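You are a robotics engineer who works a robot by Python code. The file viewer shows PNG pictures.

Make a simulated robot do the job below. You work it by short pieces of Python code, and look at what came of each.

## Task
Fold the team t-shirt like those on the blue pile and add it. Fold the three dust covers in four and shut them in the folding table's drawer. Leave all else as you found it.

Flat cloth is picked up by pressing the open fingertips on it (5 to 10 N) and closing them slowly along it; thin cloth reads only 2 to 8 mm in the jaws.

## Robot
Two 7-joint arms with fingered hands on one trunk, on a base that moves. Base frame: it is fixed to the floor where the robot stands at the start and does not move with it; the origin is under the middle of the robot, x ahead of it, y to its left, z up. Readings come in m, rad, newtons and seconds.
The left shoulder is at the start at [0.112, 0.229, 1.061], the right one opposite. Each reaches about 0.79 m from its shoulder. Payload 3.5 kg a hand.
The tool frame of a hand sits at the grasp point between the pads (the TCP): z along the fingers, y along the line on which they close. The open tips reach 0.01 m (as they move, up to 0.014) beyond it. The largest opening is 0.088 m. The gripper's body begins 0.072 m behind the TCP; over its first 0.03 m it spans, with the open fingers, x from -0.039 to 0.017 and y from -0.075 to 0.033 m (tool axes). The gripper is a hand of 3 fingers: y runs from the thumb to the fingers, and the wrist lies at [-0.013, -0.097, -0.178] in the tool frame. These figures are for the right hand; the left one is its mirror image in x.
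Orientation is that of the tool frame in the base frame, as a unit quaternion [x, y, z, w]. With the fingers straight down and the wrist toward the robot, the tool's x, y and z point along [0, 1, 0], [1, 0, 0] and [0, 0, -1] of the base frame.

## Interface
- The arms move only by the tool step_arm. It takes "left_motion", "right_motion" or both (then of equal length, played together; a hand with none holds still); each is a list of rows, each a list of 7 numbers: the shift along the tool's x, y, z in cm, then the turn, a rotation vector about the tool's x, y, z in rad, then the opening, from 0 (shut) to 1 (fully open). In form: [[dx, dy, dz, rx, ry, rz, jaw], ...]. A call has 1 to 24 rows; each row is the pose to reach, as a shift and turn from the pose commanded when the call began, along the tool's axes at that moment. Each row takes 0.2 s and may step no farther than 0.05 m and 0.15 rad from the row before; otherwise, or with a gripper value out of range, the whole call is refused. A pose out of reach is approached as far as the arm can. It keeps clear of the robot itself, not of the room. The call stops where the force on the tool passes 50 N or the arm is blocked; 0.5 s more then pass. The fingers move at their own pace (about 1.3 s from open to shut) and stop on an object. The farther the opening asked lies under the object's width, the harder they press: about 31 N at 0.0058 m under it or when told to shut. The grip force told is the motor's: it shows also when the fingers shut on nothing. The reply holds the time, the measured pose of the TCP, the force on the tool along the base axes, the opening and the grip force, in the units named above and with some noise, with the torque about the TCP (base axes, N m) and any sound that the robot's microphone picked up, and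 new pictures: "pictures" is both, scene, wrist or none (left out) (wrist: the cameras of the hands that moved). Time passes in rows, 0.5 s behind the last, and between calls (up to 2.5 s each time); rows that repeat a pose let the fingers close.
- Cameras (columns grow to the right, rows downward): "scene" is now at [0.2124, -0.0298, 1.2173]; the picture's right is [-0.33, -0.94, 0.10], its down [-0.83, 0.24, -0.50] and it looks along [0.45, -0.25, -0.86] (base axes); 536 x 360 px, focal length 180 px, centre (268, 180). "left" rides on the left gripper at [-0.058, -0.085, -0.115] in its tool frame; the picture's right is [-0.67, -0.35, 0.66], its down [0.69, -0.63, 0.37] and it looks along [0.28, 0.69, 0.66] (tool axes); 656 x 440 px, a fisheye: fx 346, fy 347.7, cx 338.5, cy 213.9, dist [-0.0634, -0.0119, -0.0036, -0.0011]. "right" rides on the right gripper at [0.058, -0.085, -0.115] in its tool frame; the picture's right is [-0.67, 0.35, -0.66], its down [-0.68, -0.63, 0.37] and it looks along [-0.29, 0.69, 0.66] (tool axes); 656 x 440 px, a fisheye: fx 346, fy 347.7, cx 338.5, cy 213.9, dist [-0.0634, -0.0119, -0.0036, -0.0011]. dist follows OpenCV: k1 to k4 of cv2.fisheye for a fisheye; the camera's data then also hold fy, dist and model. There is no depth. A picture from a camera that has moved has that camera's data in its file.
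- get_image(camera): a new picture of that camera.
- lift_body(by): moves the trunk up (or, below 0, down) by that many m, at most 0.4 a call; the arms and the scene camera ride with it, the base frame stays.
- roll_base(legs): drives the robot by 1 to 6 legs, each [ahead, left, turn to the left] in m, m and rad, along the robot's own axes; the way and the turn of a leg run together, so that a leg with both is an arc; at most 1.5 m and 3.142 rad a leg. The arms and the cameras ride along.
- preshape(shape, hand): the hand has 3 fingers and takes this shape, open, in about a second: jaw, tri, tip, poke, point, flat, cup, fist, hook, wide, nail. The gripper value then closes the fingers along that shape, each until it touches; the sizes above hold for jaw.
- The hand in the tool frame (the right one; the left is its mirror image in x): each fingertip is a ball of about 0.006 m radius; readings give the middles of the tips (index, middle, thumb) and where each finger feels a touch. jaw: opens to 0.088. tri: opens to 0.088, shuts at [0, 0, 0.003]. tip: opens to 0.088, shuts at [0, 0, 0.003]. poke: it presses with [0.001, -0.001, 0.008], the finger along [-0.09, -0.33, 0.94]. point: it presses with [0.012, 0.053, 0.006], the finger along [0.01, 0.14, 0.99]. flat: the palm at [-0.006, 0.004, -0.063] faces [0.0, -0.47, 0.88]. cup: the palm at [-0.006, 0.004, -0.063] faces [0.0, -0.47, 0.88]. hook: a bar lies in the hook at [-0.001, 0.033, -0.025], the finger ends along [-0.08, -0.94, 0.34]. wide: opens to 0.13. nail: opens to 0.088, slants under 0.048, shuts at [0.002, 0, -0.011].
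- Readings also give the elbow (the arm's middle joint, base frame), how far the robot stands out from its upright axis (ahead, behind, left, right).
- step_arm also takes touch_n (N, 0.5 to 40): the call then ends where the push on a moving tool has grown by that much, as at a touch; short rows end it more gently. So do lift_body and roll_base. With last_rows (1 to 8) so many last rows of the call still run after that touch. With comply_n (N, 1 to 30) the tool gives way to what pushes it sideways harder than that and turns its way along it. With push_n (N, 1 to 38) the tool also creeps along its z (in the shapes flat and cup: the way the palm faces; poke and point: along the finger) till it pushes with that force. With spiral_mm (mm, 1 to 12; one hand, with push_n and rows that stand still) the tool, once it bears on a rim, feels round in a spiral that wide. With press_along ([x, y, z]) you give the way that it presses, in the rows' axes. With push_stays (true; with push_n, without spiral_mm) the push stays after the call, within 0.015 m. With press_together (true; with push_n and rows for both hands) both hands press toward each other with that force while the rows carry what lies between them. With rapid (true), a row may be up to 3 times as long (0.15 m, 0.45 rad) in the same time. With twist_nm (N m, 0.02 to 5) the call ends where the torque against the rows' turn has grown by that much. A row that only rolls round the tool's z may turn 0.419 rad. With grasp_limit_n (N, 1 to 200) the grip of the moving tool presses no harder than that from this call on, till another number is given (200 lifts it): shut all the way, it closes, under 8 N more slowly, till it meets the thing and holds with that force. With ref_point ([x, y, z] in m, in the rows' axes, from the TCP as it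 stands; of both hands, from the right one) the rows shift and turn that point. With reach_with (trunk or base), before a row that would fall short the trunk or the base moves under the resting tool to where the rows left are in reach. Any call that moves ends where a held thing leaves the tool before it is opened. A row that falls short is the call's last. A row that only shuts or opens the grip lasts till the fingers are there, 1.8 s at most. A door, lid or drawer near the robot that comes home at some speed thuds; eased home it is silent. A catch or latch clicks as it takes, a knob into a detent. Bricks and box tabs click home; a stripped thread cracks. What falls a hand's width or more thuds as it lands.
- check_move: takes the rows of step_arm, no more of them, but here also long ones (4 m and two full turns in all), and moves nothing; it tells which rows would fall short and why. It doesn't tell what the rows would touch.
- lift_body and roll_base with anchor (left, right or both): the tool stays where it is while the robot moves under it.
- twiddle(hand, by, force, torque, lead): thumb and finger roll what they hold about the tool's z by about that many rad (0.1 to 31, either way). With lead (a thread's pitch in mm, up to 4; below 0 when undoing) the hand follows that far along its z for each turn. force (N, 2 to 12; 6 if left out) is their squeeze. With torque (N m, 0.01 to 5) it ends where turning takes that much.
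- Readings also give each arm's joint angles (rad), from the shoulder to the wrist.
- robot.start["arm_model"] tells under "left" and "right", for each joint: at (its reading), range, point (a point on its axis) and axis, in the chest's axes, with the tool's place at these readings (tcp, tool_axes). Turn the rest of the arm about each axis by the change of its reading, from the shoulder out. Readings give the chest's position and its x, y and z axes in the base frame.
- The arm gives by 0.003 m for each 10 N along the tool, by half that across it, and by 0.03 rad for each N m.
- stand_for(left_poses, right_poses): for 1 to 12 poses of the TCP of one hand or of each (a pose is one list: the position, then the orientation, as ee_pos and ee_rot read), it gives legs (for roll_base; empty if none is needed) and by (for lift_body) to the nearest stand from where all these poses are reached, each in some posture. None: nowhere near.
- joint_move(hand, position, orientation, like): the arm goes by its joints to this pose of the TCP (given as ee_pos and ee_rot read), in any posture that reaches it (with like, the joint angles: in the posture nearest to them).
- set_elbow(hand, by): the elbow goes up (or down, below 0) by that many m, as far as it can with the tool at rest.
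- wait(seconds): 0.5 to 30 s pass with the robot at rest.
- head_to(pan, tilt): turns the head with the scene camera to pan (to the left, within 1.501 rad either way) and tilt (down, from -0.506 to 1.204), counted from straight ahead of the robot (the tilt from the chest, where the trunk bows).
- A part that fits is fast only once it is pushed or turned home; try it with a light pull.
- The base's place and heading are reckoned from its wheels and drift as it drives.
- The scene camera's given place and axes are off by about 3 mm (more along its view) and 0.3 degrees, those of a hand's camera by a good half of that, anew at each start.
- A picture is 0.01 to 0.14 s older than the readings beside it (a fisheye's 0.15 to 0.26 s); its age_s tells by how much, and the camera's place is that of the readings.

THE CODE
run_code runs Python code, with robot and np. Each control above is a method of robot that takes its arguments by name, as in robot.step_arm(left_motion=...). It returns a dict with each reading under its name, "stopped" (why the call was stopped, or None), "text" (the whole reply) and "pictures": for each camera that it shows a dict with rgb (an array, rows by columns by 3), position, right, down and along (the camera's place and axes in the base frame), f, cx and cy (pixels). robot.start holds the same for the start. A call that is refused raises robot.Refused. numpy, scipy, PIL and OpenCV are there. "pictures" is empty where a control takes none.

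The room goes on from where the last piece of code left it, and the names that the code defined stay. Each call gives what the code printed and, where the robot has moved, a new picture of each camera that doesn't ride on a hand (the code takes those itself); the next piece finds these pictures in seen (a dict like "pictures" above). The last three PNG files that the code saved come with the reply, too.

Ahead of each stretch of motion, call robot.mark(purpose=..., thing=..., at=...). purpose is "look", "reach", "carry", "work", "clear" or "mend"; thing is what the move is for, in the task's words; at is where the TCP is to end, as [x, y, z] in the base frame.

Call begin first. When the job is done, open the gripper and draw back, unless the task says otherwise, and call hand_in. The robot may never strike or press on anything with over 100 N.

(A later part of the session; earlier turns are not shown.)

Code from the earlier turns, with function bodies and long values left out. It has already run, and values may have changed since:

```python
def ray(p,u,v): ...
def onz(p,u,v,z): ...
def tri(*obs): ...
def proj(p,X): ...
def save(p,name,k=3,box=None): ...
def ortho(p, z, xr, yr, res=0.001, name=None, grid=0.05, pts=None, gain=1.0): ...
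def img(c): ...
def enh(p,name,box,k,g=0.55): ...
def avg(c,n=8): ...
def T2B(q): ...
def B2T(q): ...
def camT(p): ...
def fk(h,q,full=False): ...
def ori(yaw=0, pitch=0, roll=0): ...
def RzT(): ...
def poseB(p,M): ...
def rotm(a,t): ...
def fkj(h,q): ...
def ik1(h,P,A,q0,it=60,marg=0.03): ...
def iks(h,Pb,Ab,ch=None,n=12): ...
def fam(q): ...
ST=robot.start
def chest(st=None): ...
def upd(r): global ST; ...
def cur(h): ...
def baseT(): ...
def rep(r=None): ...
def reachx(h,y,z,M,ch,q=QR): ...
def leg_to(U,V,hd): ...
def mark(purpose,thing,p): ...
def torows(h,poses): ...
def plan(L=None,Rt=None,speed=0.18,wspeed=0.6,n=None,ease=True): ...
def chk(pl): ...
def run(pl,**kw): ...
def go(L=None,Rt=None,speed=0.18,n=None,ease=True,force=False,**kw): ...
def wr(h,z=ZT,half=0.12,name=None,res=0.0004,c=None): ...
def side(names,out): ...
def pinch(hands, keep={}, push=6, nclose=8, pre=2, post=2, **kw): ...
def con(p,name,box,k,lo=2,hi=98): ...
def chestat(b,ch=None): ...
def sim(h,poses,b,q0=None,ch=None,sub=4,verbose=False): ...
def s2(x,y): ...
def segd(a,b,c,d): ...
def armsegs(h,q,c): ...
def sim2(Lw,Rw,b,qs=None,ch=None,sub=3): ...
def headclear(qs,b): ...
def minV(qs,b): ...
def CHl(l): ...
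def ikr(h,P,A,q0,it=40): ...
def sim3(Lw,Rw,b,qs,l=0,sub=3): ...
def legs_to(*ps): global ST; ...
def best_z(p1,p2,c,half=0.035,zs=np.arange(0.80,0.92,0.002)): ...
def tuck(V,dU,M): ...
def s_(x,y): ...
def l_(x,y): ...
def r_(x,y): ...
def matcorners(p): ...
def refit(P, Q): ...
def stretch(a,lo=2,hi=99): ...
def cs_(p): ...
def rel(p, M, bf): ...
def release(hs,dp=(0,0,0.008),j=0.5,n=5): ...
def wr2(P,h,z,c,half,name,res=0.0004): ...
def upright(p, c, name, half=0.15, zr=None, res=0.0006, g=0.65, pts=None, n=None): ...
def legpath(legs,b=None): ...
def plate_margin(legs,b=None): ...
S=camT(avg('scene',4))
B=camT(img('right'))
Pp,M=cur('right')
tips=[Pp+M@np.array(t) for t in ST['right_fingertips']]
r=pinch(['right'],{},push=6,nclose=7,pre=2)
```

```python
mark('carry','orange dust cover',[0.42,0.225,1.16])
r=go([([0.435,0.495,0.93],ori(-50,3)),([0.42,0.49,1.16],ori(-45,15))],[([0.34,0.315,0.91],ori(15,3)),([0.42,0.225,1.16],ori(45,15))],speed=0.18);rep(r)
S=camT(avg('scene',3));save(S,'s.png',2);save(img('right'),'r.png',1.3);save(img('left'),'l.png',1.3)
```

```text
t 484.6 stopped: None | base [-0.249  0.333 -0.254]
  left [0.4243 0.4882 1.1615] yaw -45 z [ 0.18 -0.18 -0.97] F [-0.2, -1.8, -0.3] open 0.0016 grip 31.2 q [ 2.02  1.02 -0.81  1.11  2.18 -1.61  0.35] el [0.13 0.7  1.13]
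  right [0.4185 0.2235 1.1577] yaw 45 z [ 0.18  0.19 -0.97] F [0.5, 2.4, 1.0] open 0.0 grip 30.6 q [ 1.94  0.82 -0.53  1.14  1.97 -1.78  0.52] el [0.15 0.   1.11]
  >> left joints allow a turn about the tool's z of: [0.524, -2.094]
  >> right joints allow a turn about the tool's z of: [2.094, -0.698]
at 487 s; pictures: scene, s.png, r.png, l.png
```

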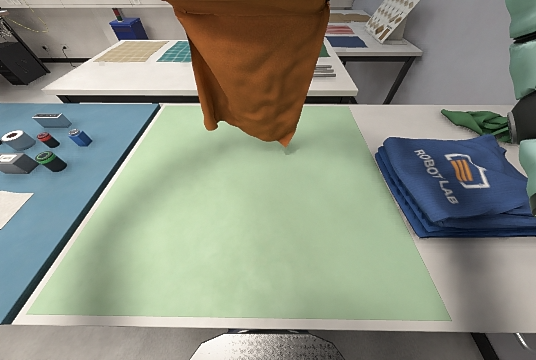

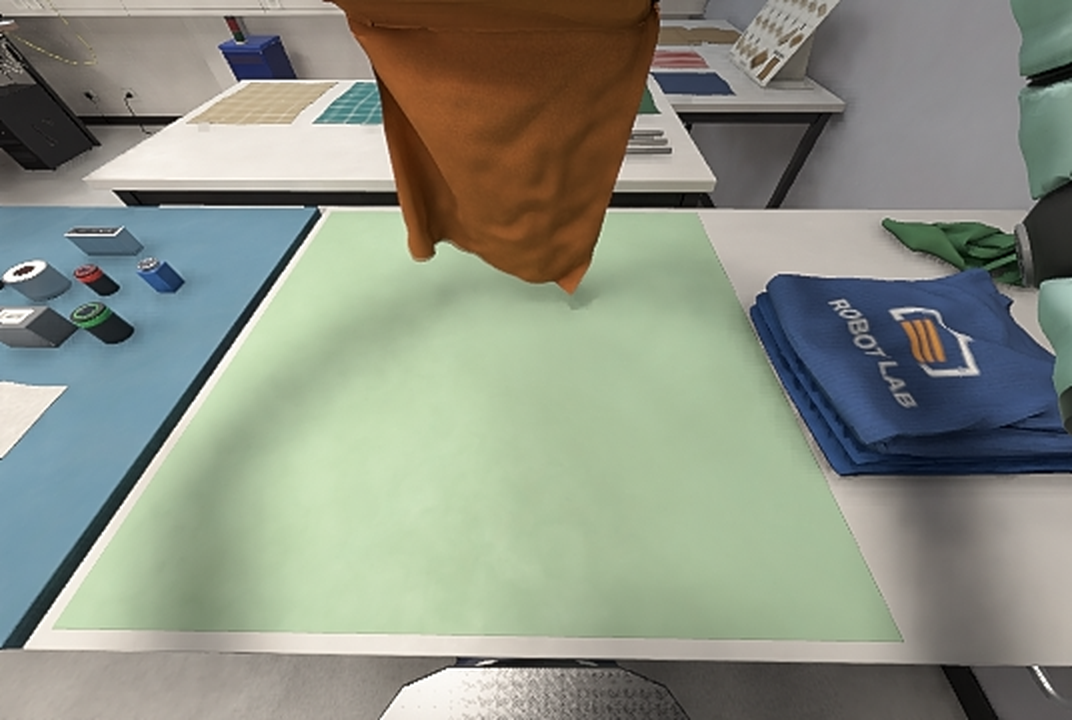

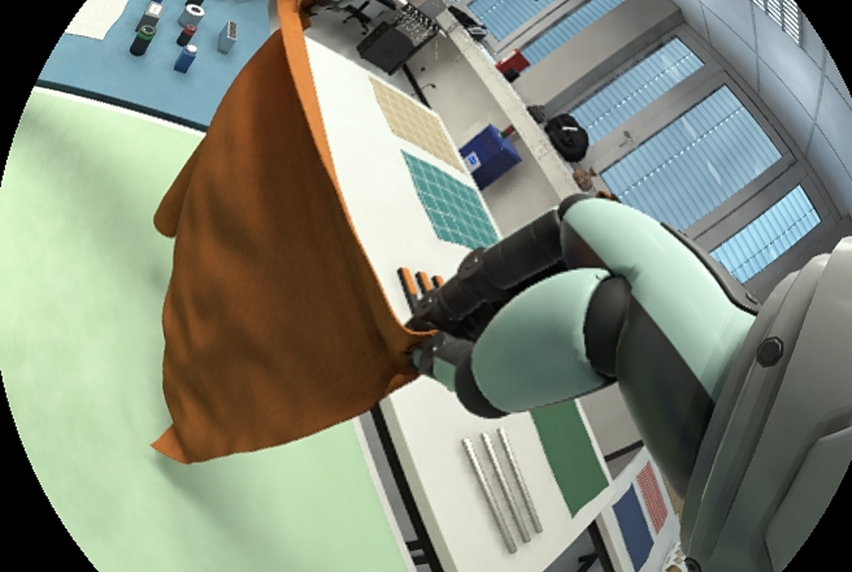

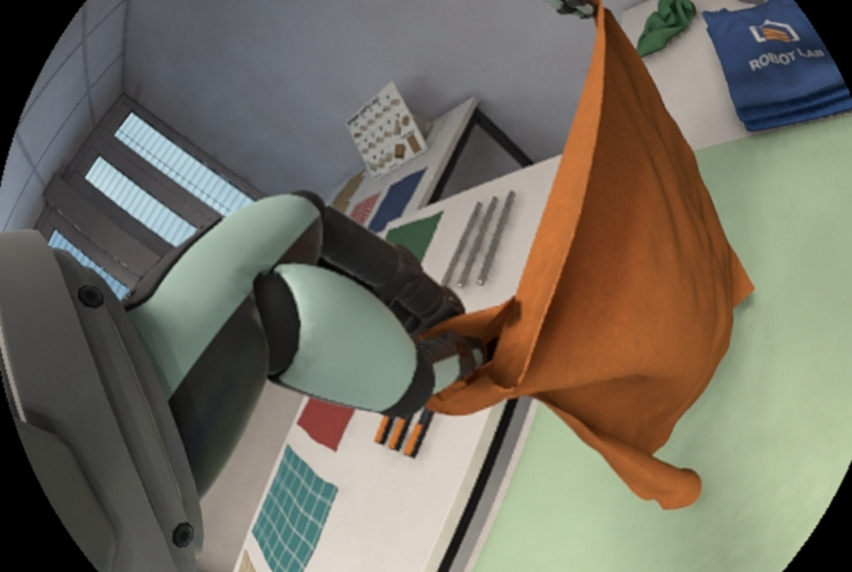

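```python
mark('carry','orange dust cover',[0.21,0.225,0.825])
r=go([([0.52,0.487,1.15],ori(-38,28)),([0.40,0.487,1.0],ori(-42,20)),([0.27,0.487,0.87],ori(-48,14)),([0.21,0.487,0.826],ori(-52,12))],
     [([0.52,0.225,1.15],ori(38,28)),([0.40,0.225,1.0],ori(42,20)),([0.27,0.225,0.87],ori(48,14)),([0.21,0.225,0.826],ori(52,12))],speed=0.18);rep(r)
mark('mend','orange dust cover',[0.2,0.53,0.90])
r=release(['left'],(-0.002,0.003,0.008),0.6)
r=go([([0.205,0.50,0.875],ori(-52,8),0.6),([0.21,0.545,0.915],ori(-52,0),0.42)],None,speed=0.15);rep(r)
S=camT(avg('scene',6));A=camT(avg('left',4));ortho(S,0.805,(0.1,0.65),(0.1,0.66),res=0.0006,name='a.png',gain=1.2);save(A,'l.png',1.6)
```

```text
t 491.3 stopped: None | base [-0.249  0.333 -0.254]
  left [0.2098 0.4878 0.8275] yaw -52 z [ 0.13 -0.16 -0.98] F [-0.3, -1.7, 0.3] open 0.0015 grip 31.1 q [ 1.06  1.55 -0.86  2.41  1.32 -0.72  0.64] el [-0.01  0.85  1.03]
  right [0.2102 0.2257 0.8243] yaw 51 z [ 0.13  0.16 -0.98] F [1.1, 1.1, -0.3] open 0.0 grip 31.0 q [ 0.87  1.09 -0.53  2.4   1.35 -1.26  0.76] el [ 0.03 -0.14  0.9 ]
  >> left joints allow a turn about the tool's z of: [0.0, -0.349]
  >> right joints allow a turn about the tool's z of: [1.047, -4.887]
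t 495.2 stopped: None | base [-0.249  0.333 -0.254]
  left [0.2107 0.5444 0.9151] yaw -52 z [-0.  0. -1.] F [-0.1, -1.0, 0.1] open 0.0366 grip 0.0 q [ 1.35  1.72 -0.81  2.29  2.09 -1.09  0.37] el [-0.03  0.84  1.09]
  right [0.2103 0.2263 0.8245] yaw 52 z [ 0.13  0.16 -0.98] F [-0.1, 0.3, -0.4] open 0.0 grip 30.3 q [ 0.87  1.09 -0.53  2.39  1.36 -1.26  0.74] el [ 0.02 -0.14  0.9 ]
  >> left joints allow a turn about the tool's z of: [1.047, -1.571]
at 495 s; pictures: scene, a.png, l.png
```

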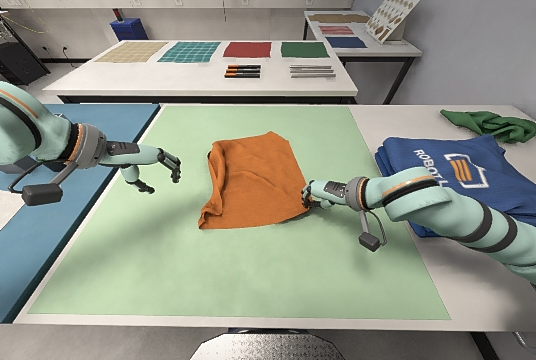

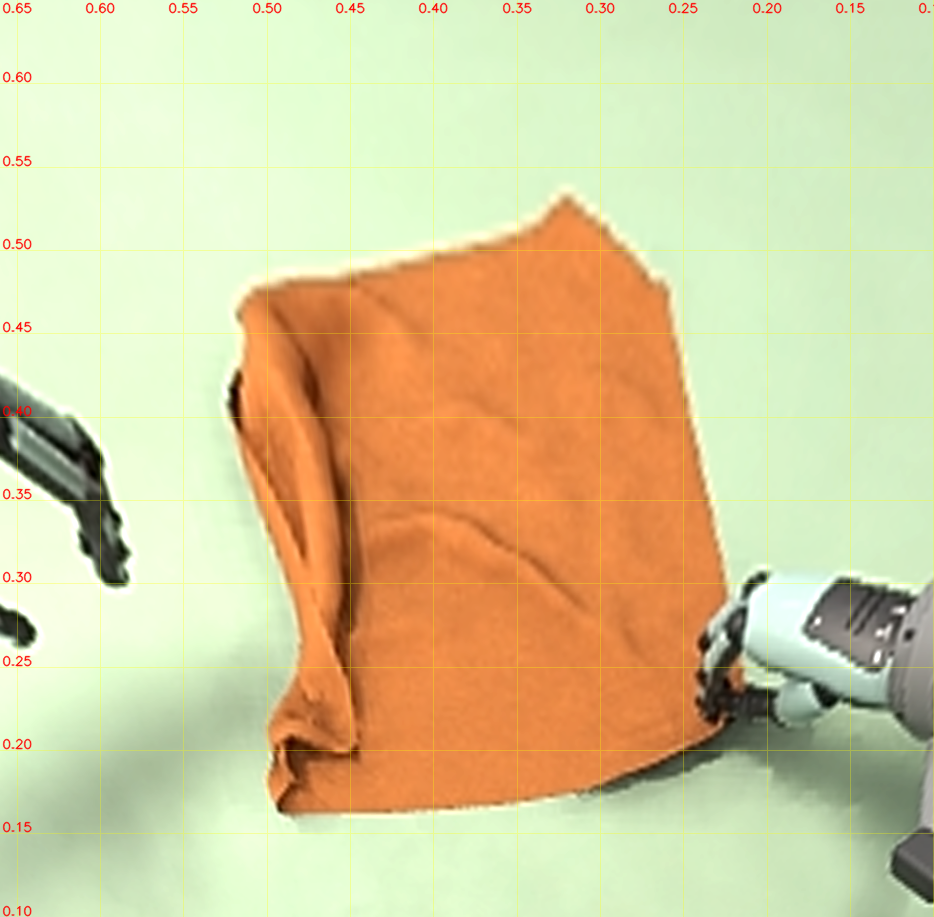

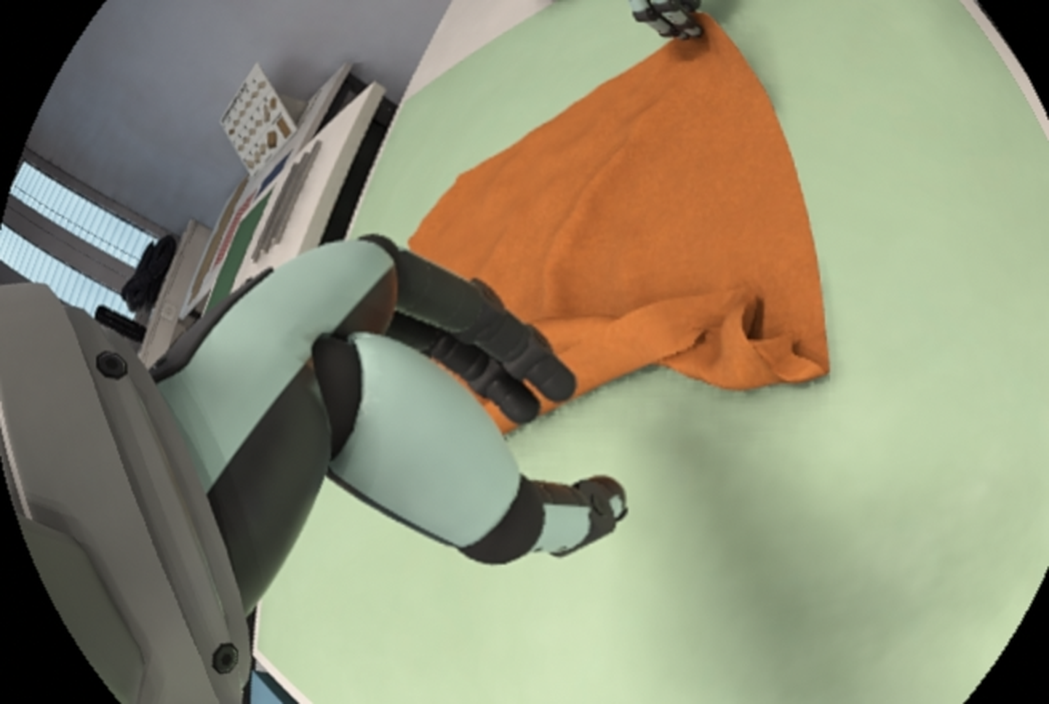

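```python
A=camT(avg('left',16))
def gam(p,k=1.0):
    q=dict(p);a=p['rgb'].astype(float);r_=a[...,0];m=(a[...,0]>a[...,2]*1.8);l,h_=np.percentile(r_[m],[1,99.7]);q['rgb']=(np.clip((a-0.7*l*np.array([1,.5,.25]))/((h_-0.7*l)),0,1)*255).astype(np.uint8);return q
save(gam(A),'l.png',7,(395,150,535,265))
ortho(gam(A),0.81,(0.14,0.30),(0.40,0.54),res=0.0002,name='a.png',grid=0.02)
```

```text
at 495 s; pictures: l.png, a.png
```

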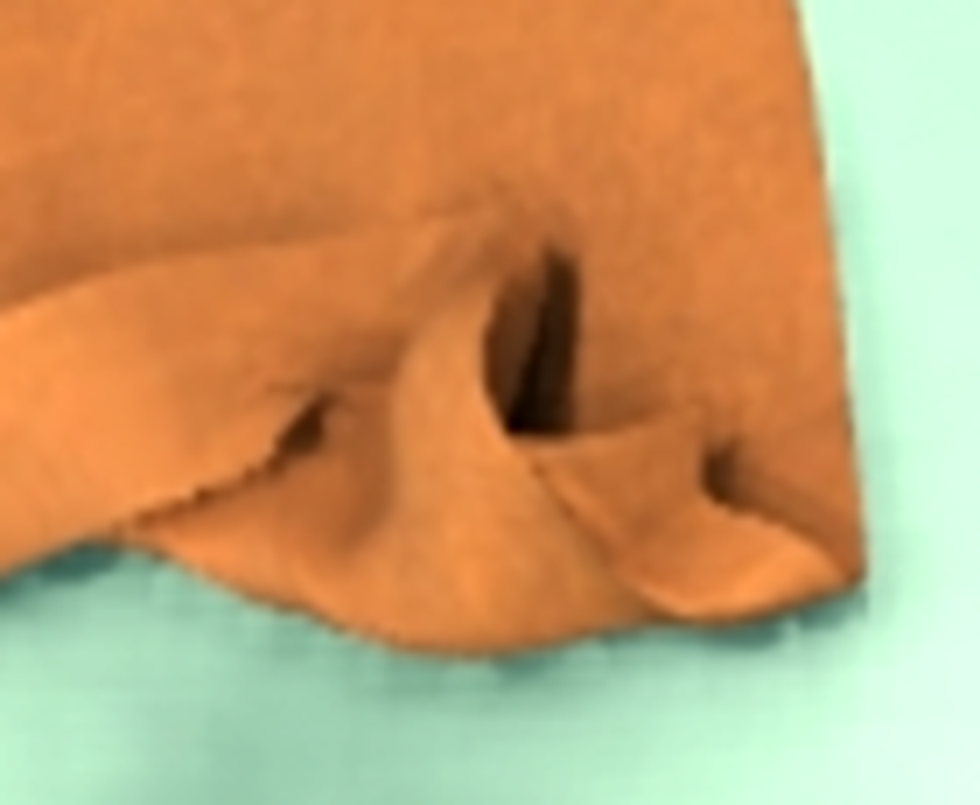

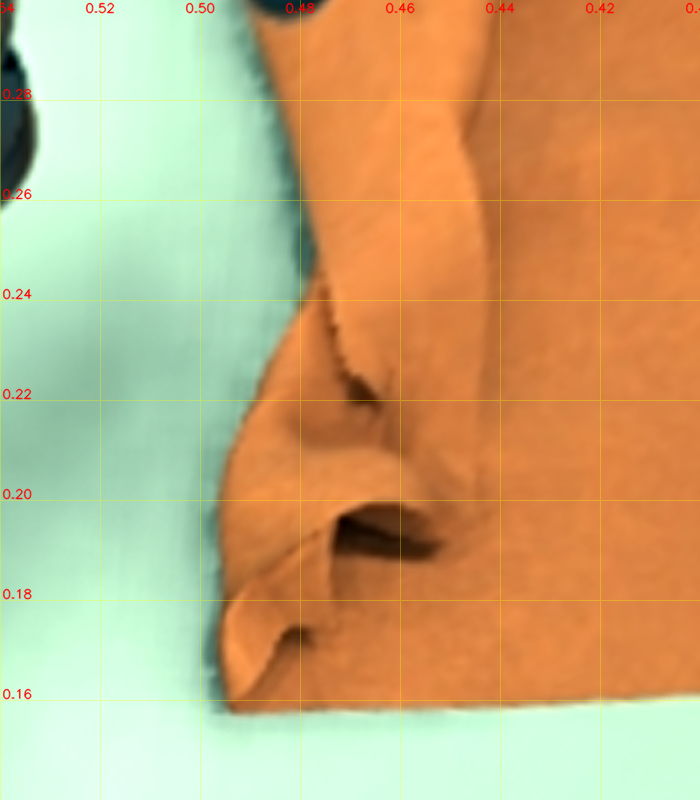

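```python
mark('mend','orange dust cover',[0.20,0.585,0.814])
L=[([0.207,0.44,0.86],ori(-35),0.36),([0.206,0.418,0.8145],ori(-30),0.36)]
print(chk(plan(L+[([0.2,0.585,0.8135],ori(-35),0.36)],None)))
r=go(L,None,speed=0.15);rep(r)
r=go([([0.20,0.50,0.8135],ori(-32)),([0.192,0.575,0.8135],ori(-35)),([0.19,0.585,0.84],ori(-40)),([0.185,0.575,0.875],ori(-45),0.4)],None,speed=0.10);rep(r)
S=camT(avg('scene',6));A=camT(avg('left',4));ortho(S,0.805,(0.1,0.65),(0.1,0.66),res=0.0006,name='a.png',gain=1.2);save(A,'l.png',1.6)
```

```text
every row is in reach
t 497.4 stopped: None | base [-0.249  0.333 -0.254]
  left [0.2065 0.4164 0.8165] yaw -30 z [-0.  0. -1.] F [-1.0, 0.0, 0.4] open 0.0321 grip 0.0 q [ 1.45  1.12 -1.12  2.41  1.33 -1.54  1.62] el [0.11 0.76 1.  ]
  right [0.2102 0.2257 0.8245] yaw 52 z [ 0.13  0.16 -0.98] F [-0.2, -0.7, 0.5] open 0.0 grip 30.7 q [ 0.87  1.09 -0.53  2.39  1.36 -1.26  0.75] el [ 0.02 -0.14  0.9 ]
  >> left joints allow a turn about the tool's z of: [2.443, -0.873]
t 500.5 stopped: None | base [-0.249  0.333 -0.254]
  left [0.1824 0.5767 0.8738] yaw -45 z [ 0. -0. -1.] F [0.5, -1.1, -0.8] open 0.0349 grip 0.1 q [ 1.24  1.93 -0.92  2.42  1.91 -0.81  0.36] el [-0.08  0.85  1.11]
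  right [0.2102 0.2262 0.8251] yaw 52 z [ 0.13  0.16 -0.98] F [-0.1, 0.1, 0.2] open 0.0 grip 30.9 q [ 0.87  1.09 -0.53  2.39  1.36 -1.26  0.74] el [ 0.03 -0.14  0.9 ]
  >> left joints allow a turn about the tool's z of: [1.396, -0.349]
at 500 s; pictures: scene, a.png, l.png
```

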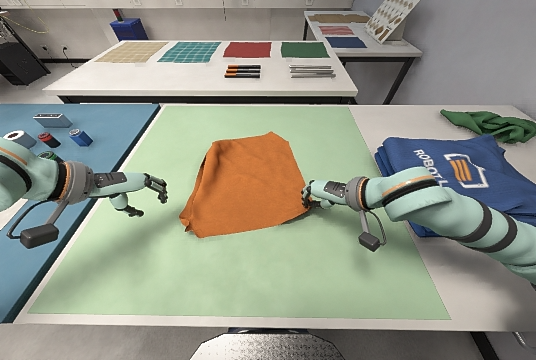

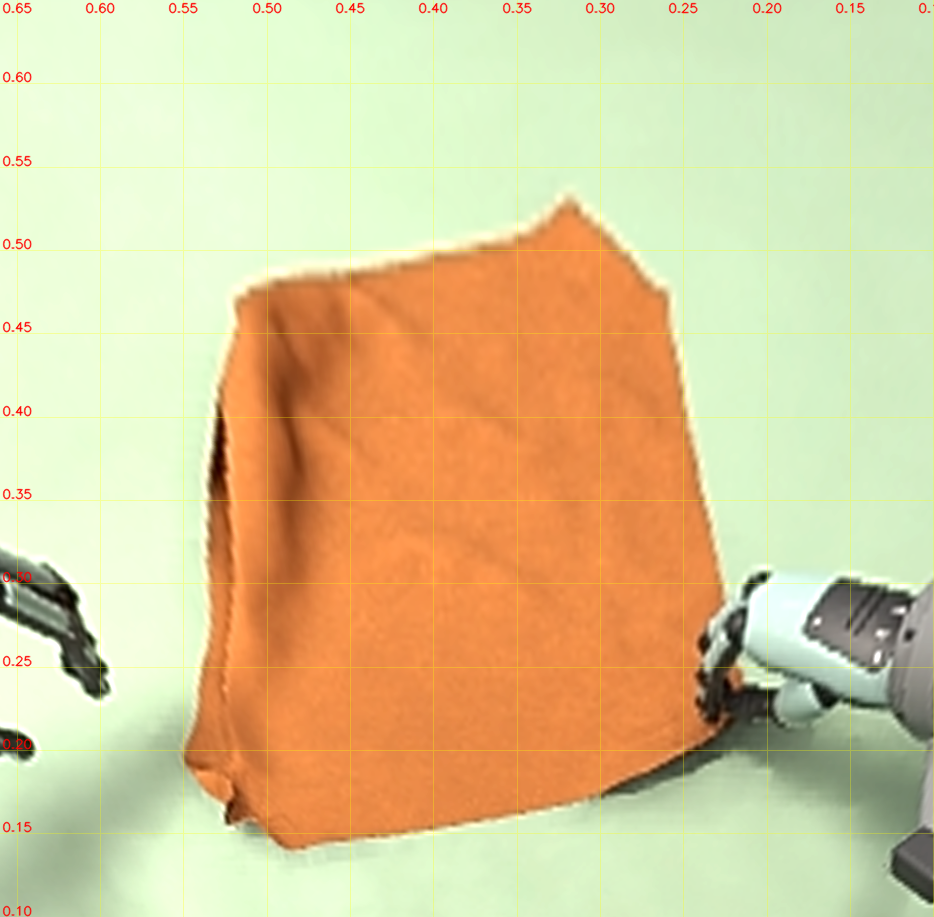

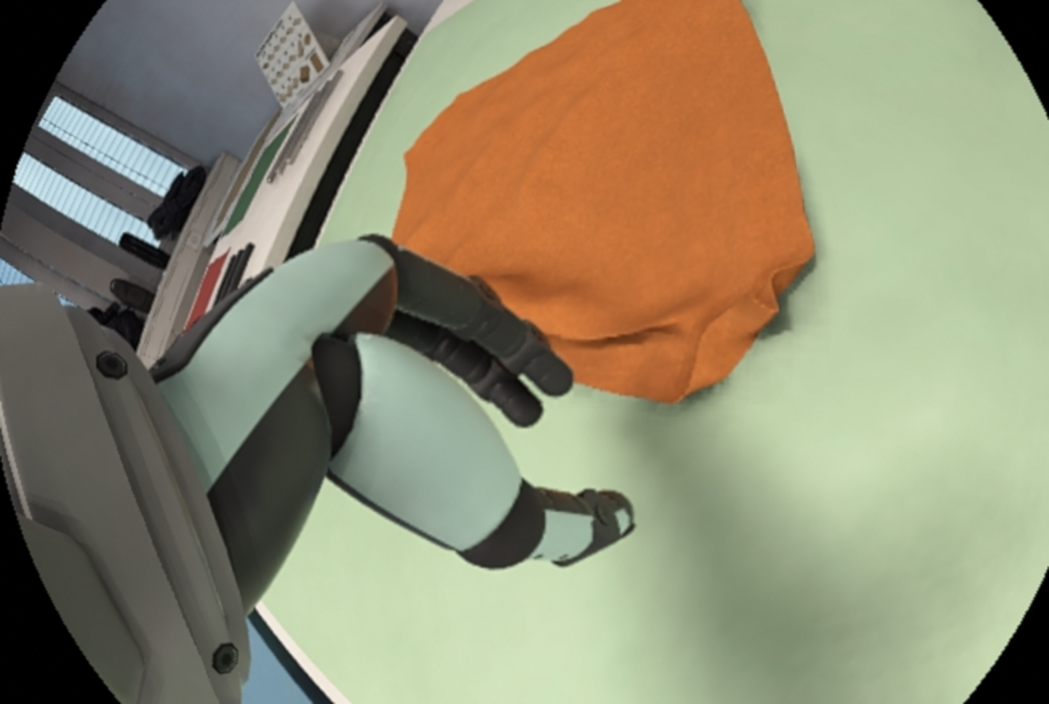

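```python
A=camT(avg('left',20));S=camT(avg('scene',20))
save(gam(A),'l.png',6,(335,130,535,265))
save(gam(S),'s.png',9,(170,125,250,245))
B=camT(avg('right',12));save(gam(B),'r.png',1.6)
```

```text
at 500 s; pictures: l.png, s.png, r.png
```

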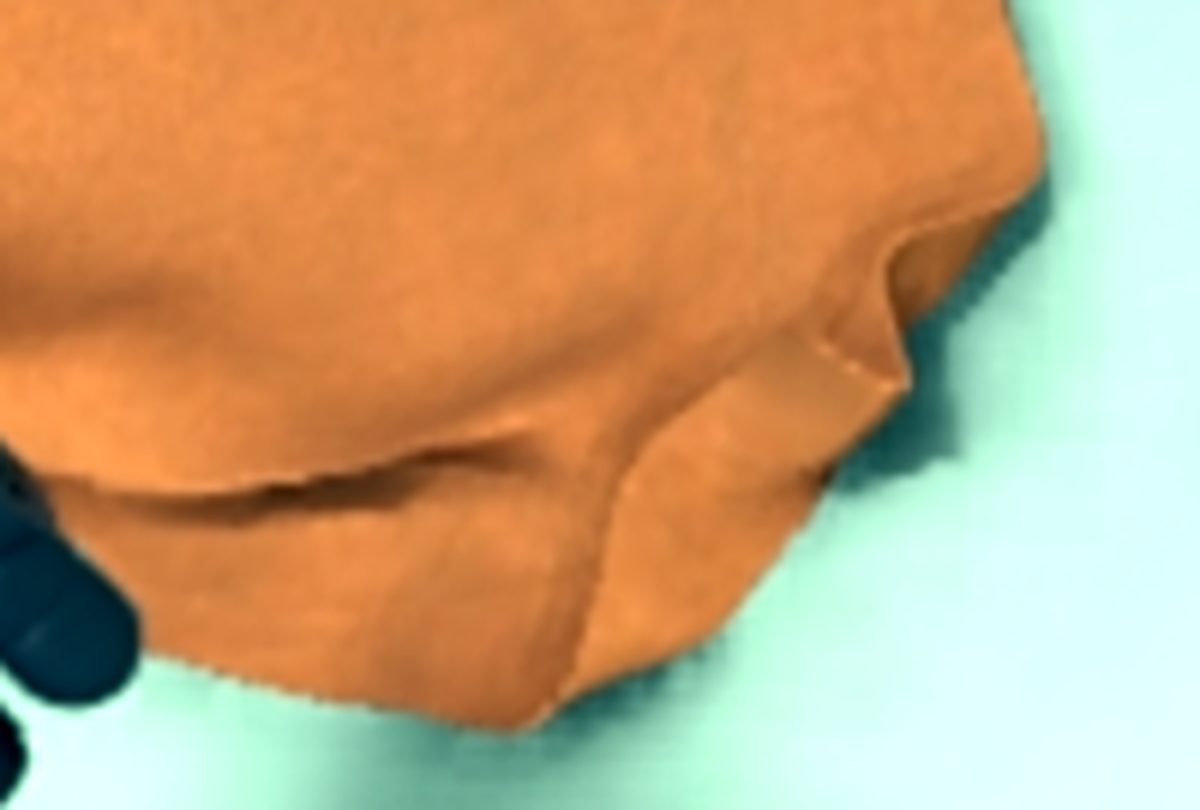

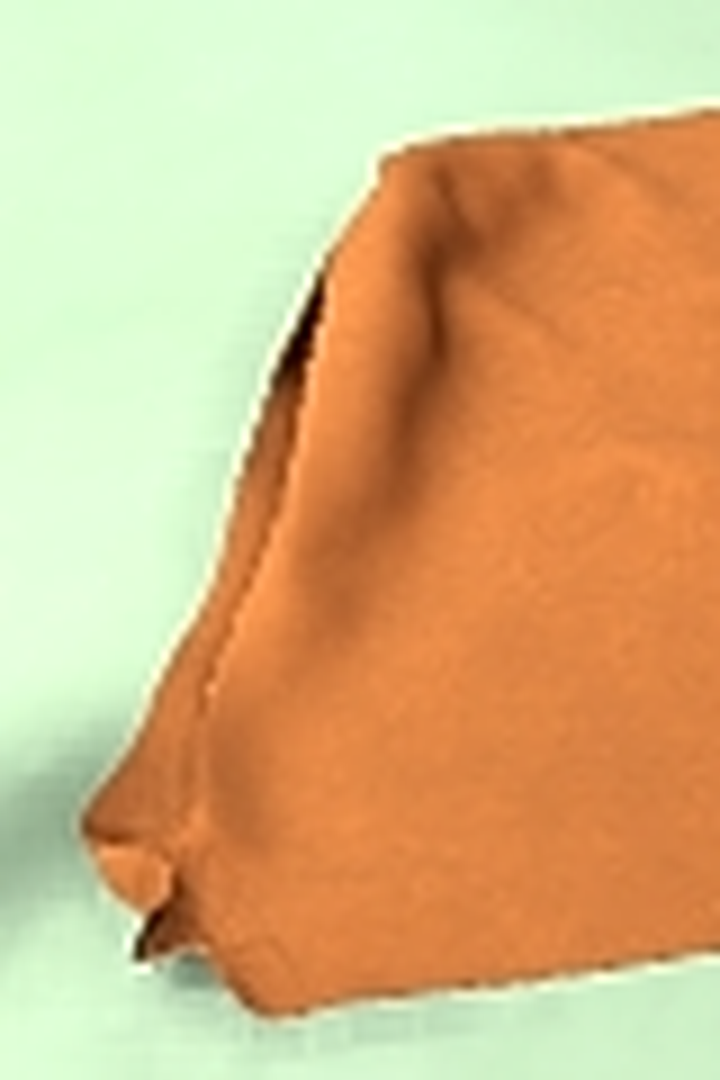

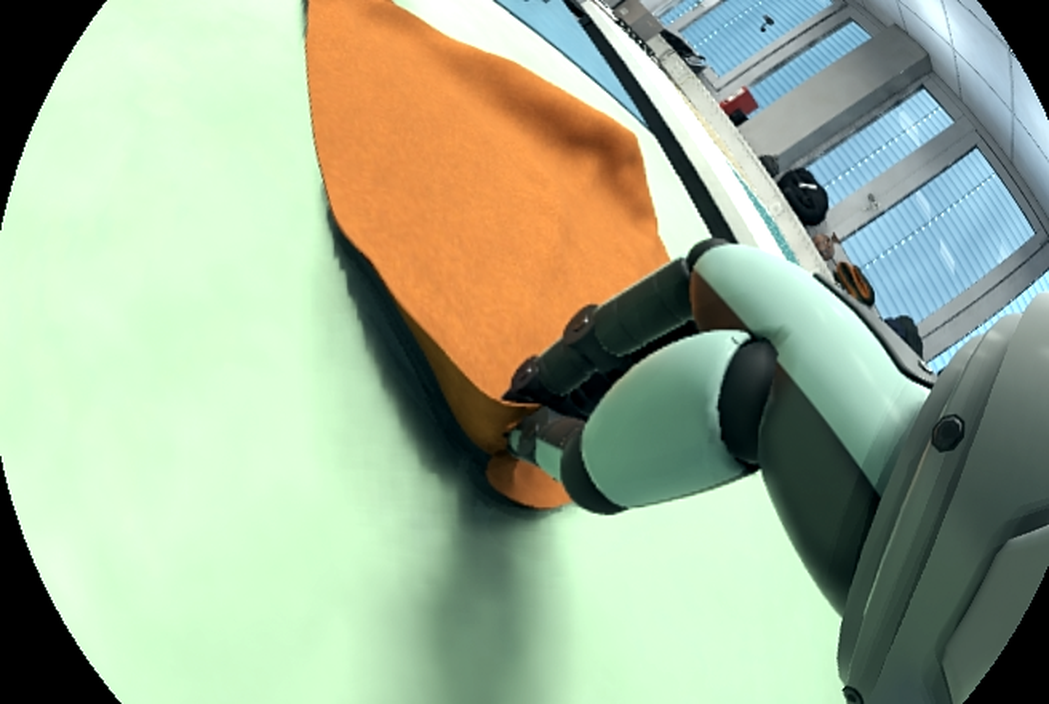

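```python
print(tri((A,335+908/6,130+385/6),(S,170+140/9,125+962/9)),tri((A,335+520/6,130+732/6),(S,170+85/9,125+825/9)))
mark('reach','orange dust cover',[0.17,0.522,0.814])
L=[([0.172,0.53,0.845],ori(-45),0.42),([0.17,0.522,0.814],ori(-45),0.42)]
r=go(L,None,speed=0.1)
r=pinch(['left'],{},push=6,nclose=7,pre=2);rep(r)
save(img('left'),'l.png',2,(200,100,560,440))
```

```text
(array([0.1478, 0.5155, 0.8172]), [0.0012, 0.0012]) (array([0.1919, 0.5467, 0.8055]), [0.0006, 0.0006])
t 505.7 stopped: None | base [-0.249  0.333 -0.254]
  left [0.174  0.5204 0.809 ] yaw -45 z [ 0. -0. -1.] F [1.3, 1.1, 7.0] open 0.0037 grip 30.8 q [ 1.21  1.66 -1.02  2.52  1.38 -0.91  0.85] el [-0.02  0.85  1.05]
  right [0.21   0.2259 0.8251] yaw 52 z [ 0.13  0.16 -0.98] F [0.3, 0.7, 0.4] open 0.0 grip 30.8 q [ 0.88  1.1  -0.53  2.4   1.37 -1.27  0.76] el [ 0.03 -0.14  0.9 ]
  >> left joints allow a turn about the tool's z of: [4.712, 0.0]
at 506 s; pictures: scene, l.png
```

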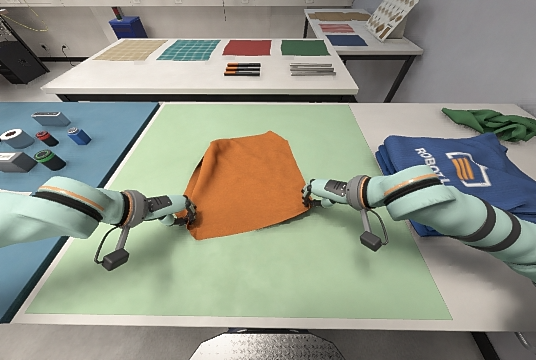

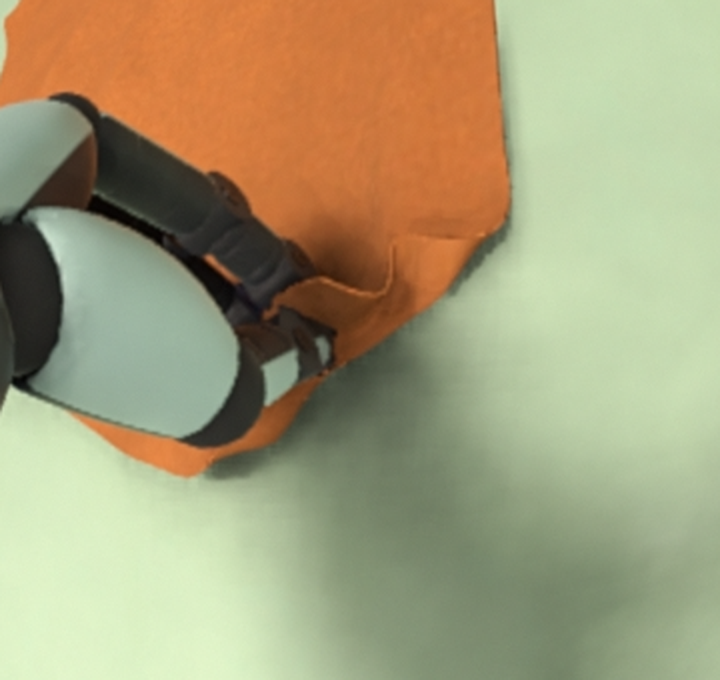

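```python
mark('carry','orange dust cover',[0.36,0.49,1.17])
r=go([([0.21,0.51,0.90],ori(-45,0)),([0.36,0.49,1.17],ori(-42,12))],[([0.235,0.215,0.91],ori(50,5)),([0.36,0.19,1.17],ori(42,12))],speed=0.2);rep(r)
S=camT(avg('scene',3));save(img('right'),'r.png',1.3);save(img('left'),'l.png',1.3)
upright(S,[0.36,0.34,1.17],'a.png',half=0.25,zr=(0.78,1.2),n=[1,0,0],res=0.0007)
```

```text
t 509.5 stopped: None | base [-0.249  0.333 -0.254]
  left [0.3585 0.4883 1.1687] yaw -42 z [ 0.15 -0.14 -0.98] F [0.4, 0.2, 0.8] open 0.0 grip 30.8 q [ 2.05  1.18 -0.86  1.42  2.25 -1.65  0.61] el [0.1  0.74 1.15]
  right [0.3627 0.1909 1.1712] yaw 42 z [ 0.16  0.14 -0.98] F [0.8, -0.7, -0.4] open 0.0 grip 31.0 q [ 1.96  1.03 -0.63  1.38  2.14 -1.83  0.72] el [ 0.13 -0.05  1.12]
  >> left joints allow a turn about the tool's z of: [0.873, -2.094]
  >> right joints allow a turn about the tool's z of: [2.094, -1.047]
at 514 s; pictures: scene, r.png, l.png, a.png
```

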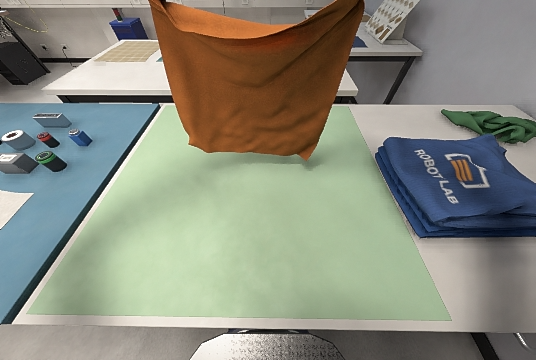

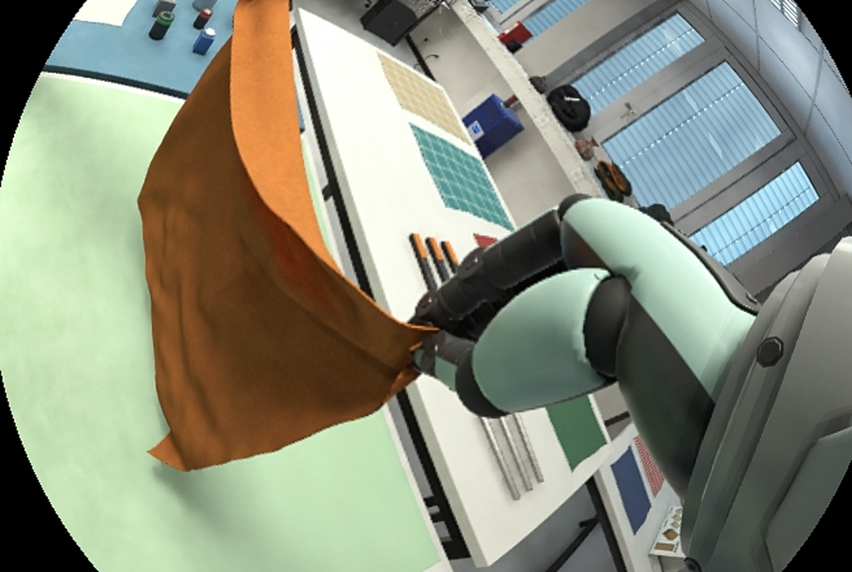

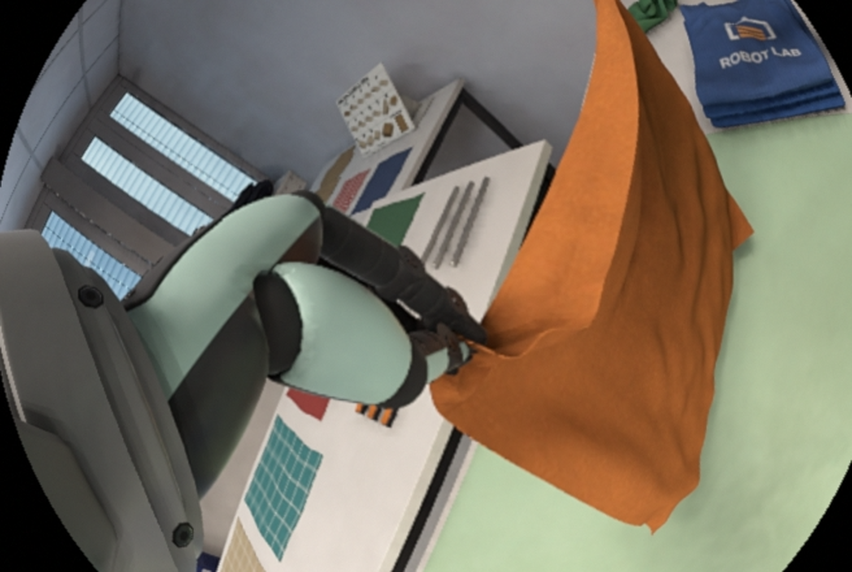

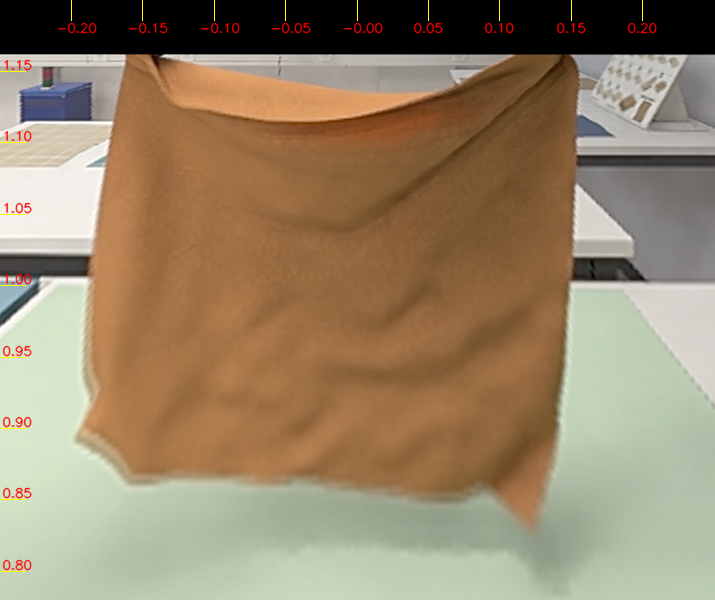

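```python
mark('carry','orange dust cover',[0.50,0.42,0.89])
r=upd(robot.roll_base(legs=legs_to((-0.285,0.565,0))));rep(r)
vc=baseT()[1]
def sym(wps,vc,half,dU=0):
    L=[([u+dU,vc+half,z],ori(-yw,pt)) for u,z,yw,pt in wps];Rr=[([u,vc-half,z],ori(yw,pt)) for u,z,yw,pt in wps];return L,Rr
L,Rr=sym([(0.21,1.135,45,0),(0.32,1.01,42,3),(0.43,0.92,36,10),(0.50,0.885,30,18)],0.565,0.157)
pl=plan(L,Rr,speed=0.16);t=chk(pl);print(t)
if 'short' not in t:
    r=run(pl);rep(r)
    S=camT(avg('scene',6));ortho(S,0.803,(0.1,0.65),(0.3,0.85),res=0.0006,name='a.png',gain=1.2)
```

```text
t 517.0 stopped: None | base [-0.283  0.563 -0.369]
  left [0.325  0.7159 1.1672] yaw -43 z [ 0.15 -0.14 -0.98] F [-0.3, -0.4, 0.3] open 0.0 grip 31.0 q [ 2.05  1.18 -0.86  1.42  2.25 -1.65  0.6 ] el [0.07 0.97 1.15]
  right [0.3261 0.4204 1.1703] yaw 42 z [ 0.16  0.13 -0.98] F [0.0, 0.4, -0.6] open 0.0 grip 31.1 q [ 1.96  1.03 -0.63  1.38  2.14 -1.83  0.72] el [0.09 0.18 1.12]
every row is in reach
t 522.2 stopped: None | base [-0.283  0.563 -0.369]
  left [0.5005 0.7229 0.8864] yaw -30 z [ 0.27 -0.15 -0.95] F [0.4, -0.1, 0.8] open 0.0 grip 30.5 q [ 1.52  0.87 -0.88  1.13  1.53 -0.9   0.27] el [0.11 0.93 0.99]
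  right [0.4999 0.41   0.8853] yaw 30 z [ 0.27  0.15 -0.95] F [-0.4, 1.6, 0.3] open 0.0 grip 31.2 q [ 1.45  0.71 -0.6   1.08  1.4  -1.07  0.22] el [0.11 0.23 0.96]
  >> left joints allow a turn about the tool's z of: [0.698, -1.745]
  >> right joints allow a turn about the tool's z of: [1.745, -0.524]
at 527 s; pictures: scene, a.png
```

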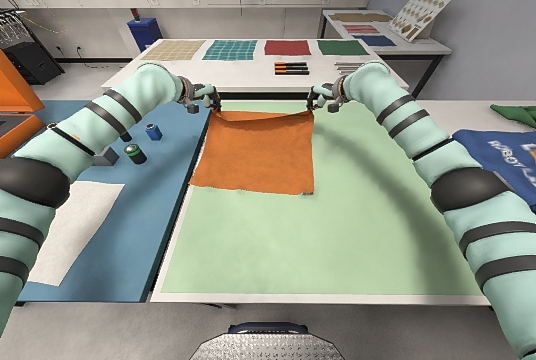

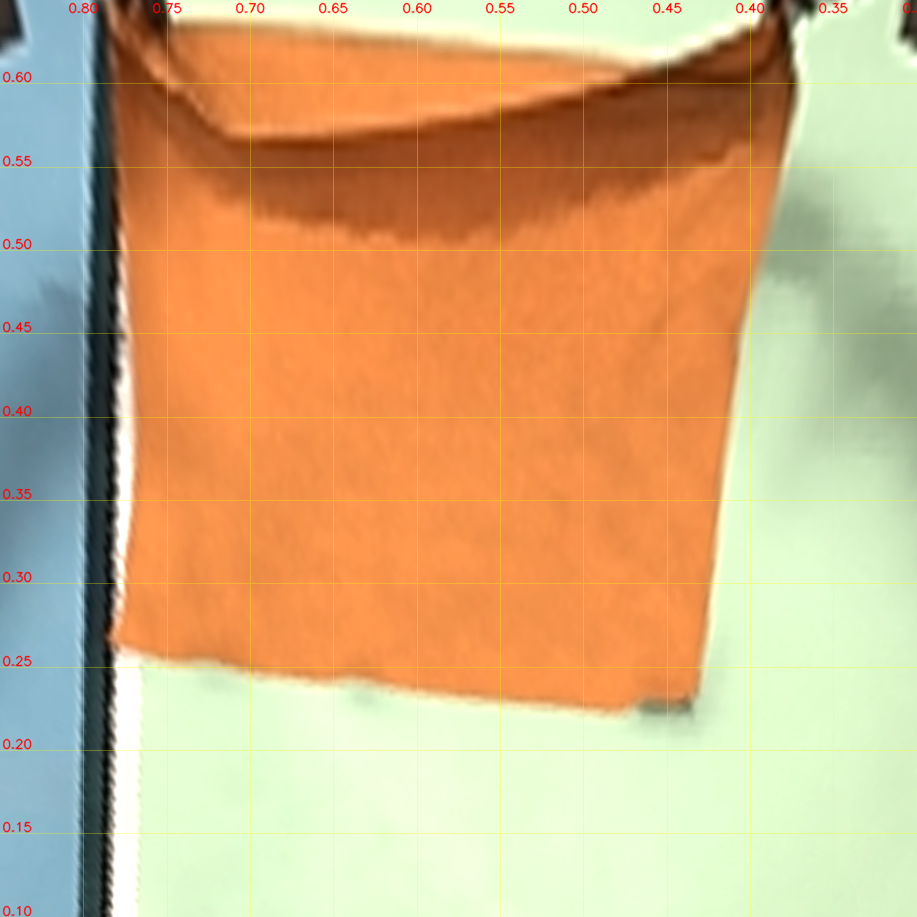

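```python
mark('work','orange dust cover',[0.247,0.452,0.822])
r=go([([0.44,0.738,0.915],ori(-36,16)),([0.37,0.752,0.875],ori(-44,16)),([0.305,0.762,0.823],ori(-48,16))],[([0.42,0.425,0.935],ori(32,16)),([0.33,0.44,0.888],ori(36,16)),([0.247,0.452,0.823],ori(38,16))],speed=0.12);rep(r)
S=camT(avg('scene',6));ortho(S,0.805,(0.15,0.55),(0.35,0.85),res=0.0005,name='a.png',gain=1.2)
A=camT(avg('left',3));B=camT(avg('right',3));save(A,'l.png',1.4);save(B,'r.png',1.4)
```

```text
t 531.4 stopped: None | base [-0.283  0.563 -0.369]
  left [0.3052 0.7645 0.8217] yaw -48 z [ 0.18 -0.21 -0.96] F [-1.1, -2.0, -0.3] open 0.0 grip 31.2 q [ 1.04  1.36 -0.75  1.92  1.7  -0.72  0.09] el [-0.01  1.06  0.98]
  right [0.2473 0.4497 0.819 ] yaw 38 z [ 0.22  0.17 -0.96] F [1.8, 1.6, 1.0] open 0.0 grip 31.0 q [ 0.94  1.03 -0.6   2.23  1.13 -1.22  0.92] el [0.01 0.11 0.9 ]
  >> left joints allow a turn about the tool's z of: [4.363, -1.745]
  >> right joints allow a turn about the tool's z of: [1.222, -4.887]
at 532 s; pictures: scene, a.png, l.png, r.png
```

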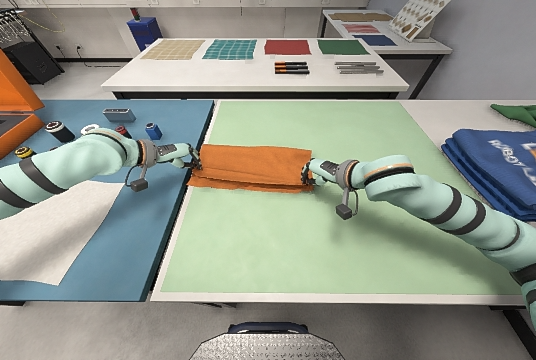

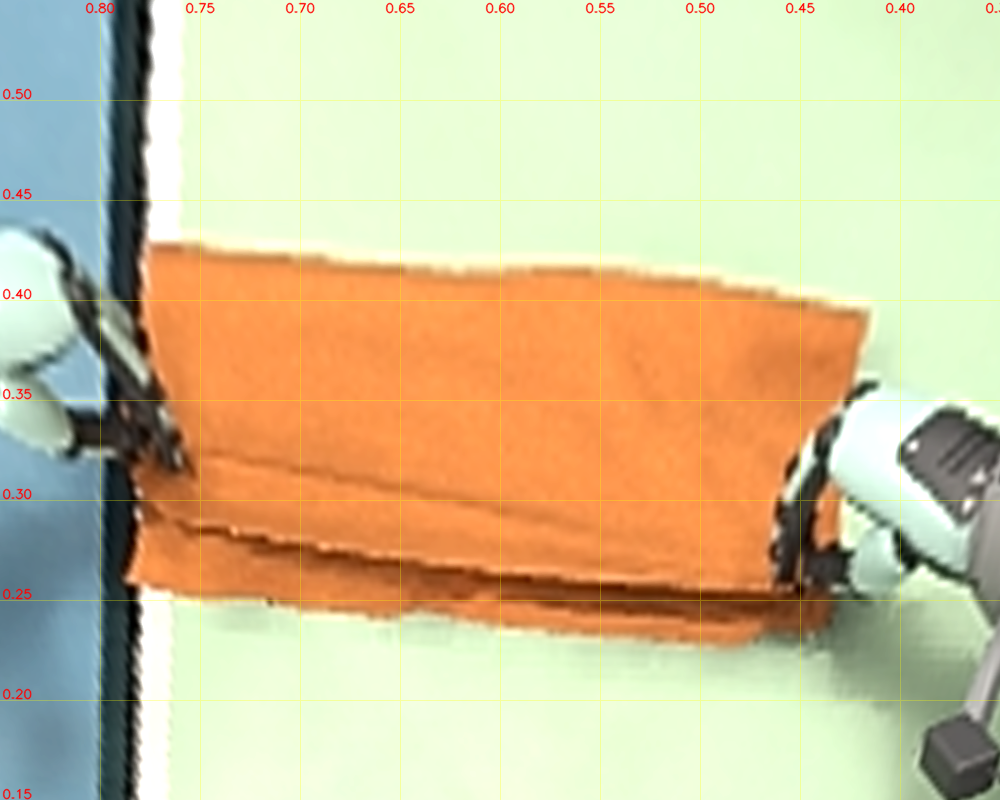

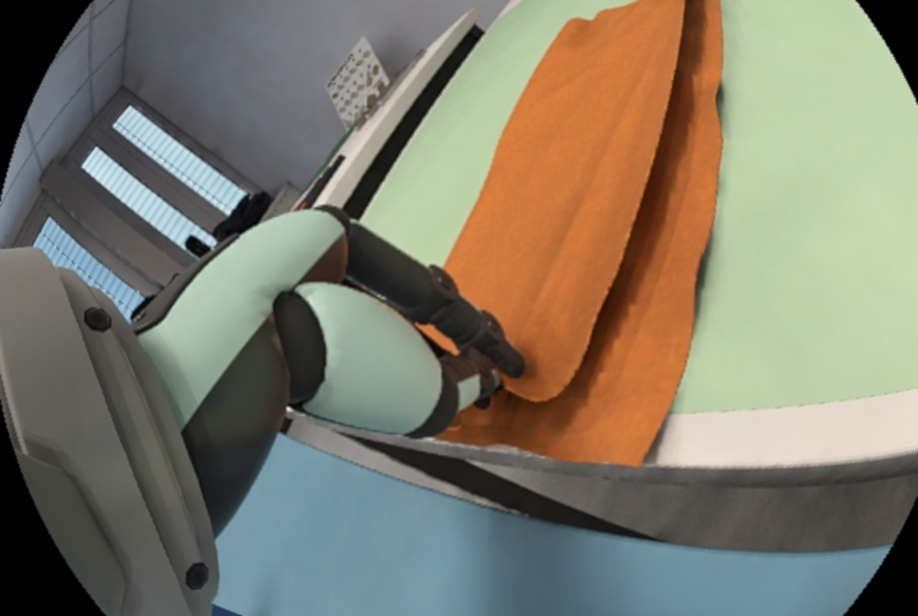

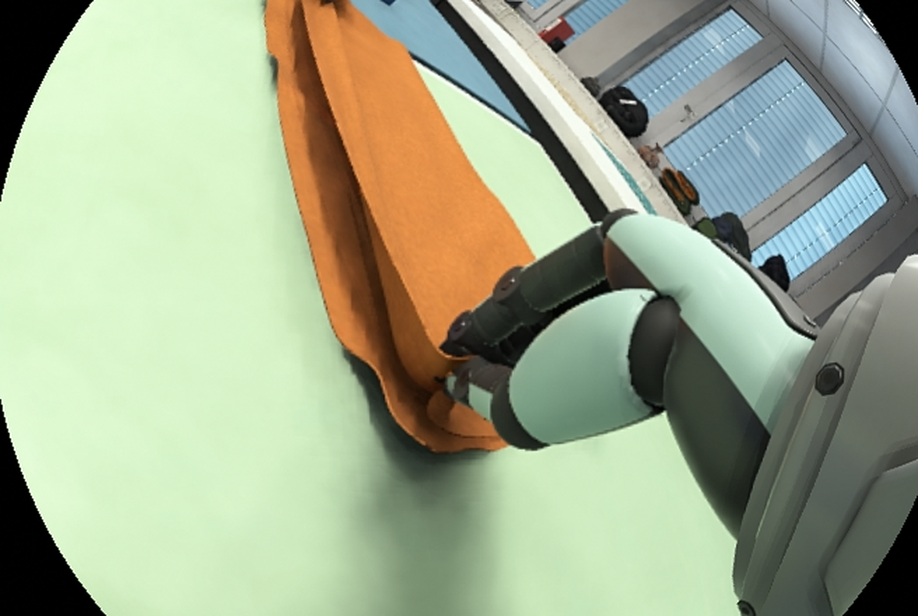

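```python
r=go([([0.298,0.761,0.818],None)],[([0.245,0.453,0.818],None)],speed=0.03,n=2,ease=False)
mark('clear','orange dust cover',[0.24,0.43,0.92])
r=release(['left','right'],{'left':(-0.004,0.002,0.008),'right':(-0.004,-0.002,0.008)},0.55)
r=go([([0.285,0.77,0.865],ori(-48,12),0.55),([0.24,0.76,0.95],ori(-50,0),0.45)],[([0.235,0.445,0.865],ori(40,12),0.55),([0.30,0.37,0.94],ori(50,0),0.42)],speed=0.16);rep(r)
S=camT(avg('scene',6));ortho(S,0.805,(0.15,0.55),(0.35,0.85),res=0.0005,name='a.png',gain=1.2)
A=camT(avg('left',3));B=camT(avg('right',3));save(A,'l.png',1.4);save(B,'r.png',1.4)
```

```text
t 536.4 stopped: None | base [-0.283  0.563 -0.369]
  left [0.2407 0.7582 0.9505] yaw -50 z [ 0. -0. -1.] F [-0.3, 0.4, -0.1] open 0.0404 grip 0.2 q [ 1.47  1.5  -0.78  2.04  2.13 -1.34  0.48] el [0.   1.05 1.06]
  right [0.2991 0.3695 0.9396] yaw 50 z [ 0.01  0.   -1.  ] F [0.3, 0.1, 0.0] open 0.0378 grip 0.1 q [ 1.38  1.18 -0.59  1.77  2.05 -1.58  0.45] el [0.05 0.11 1.01]
  >> left joints allow a turn about the tool's z of: [1.047, -2.443]
  >> right joints allow a turn about the tool's z of: [2.618, -1.047]
at 536 s; pictures: scene, a.png, l.png, r.png
```

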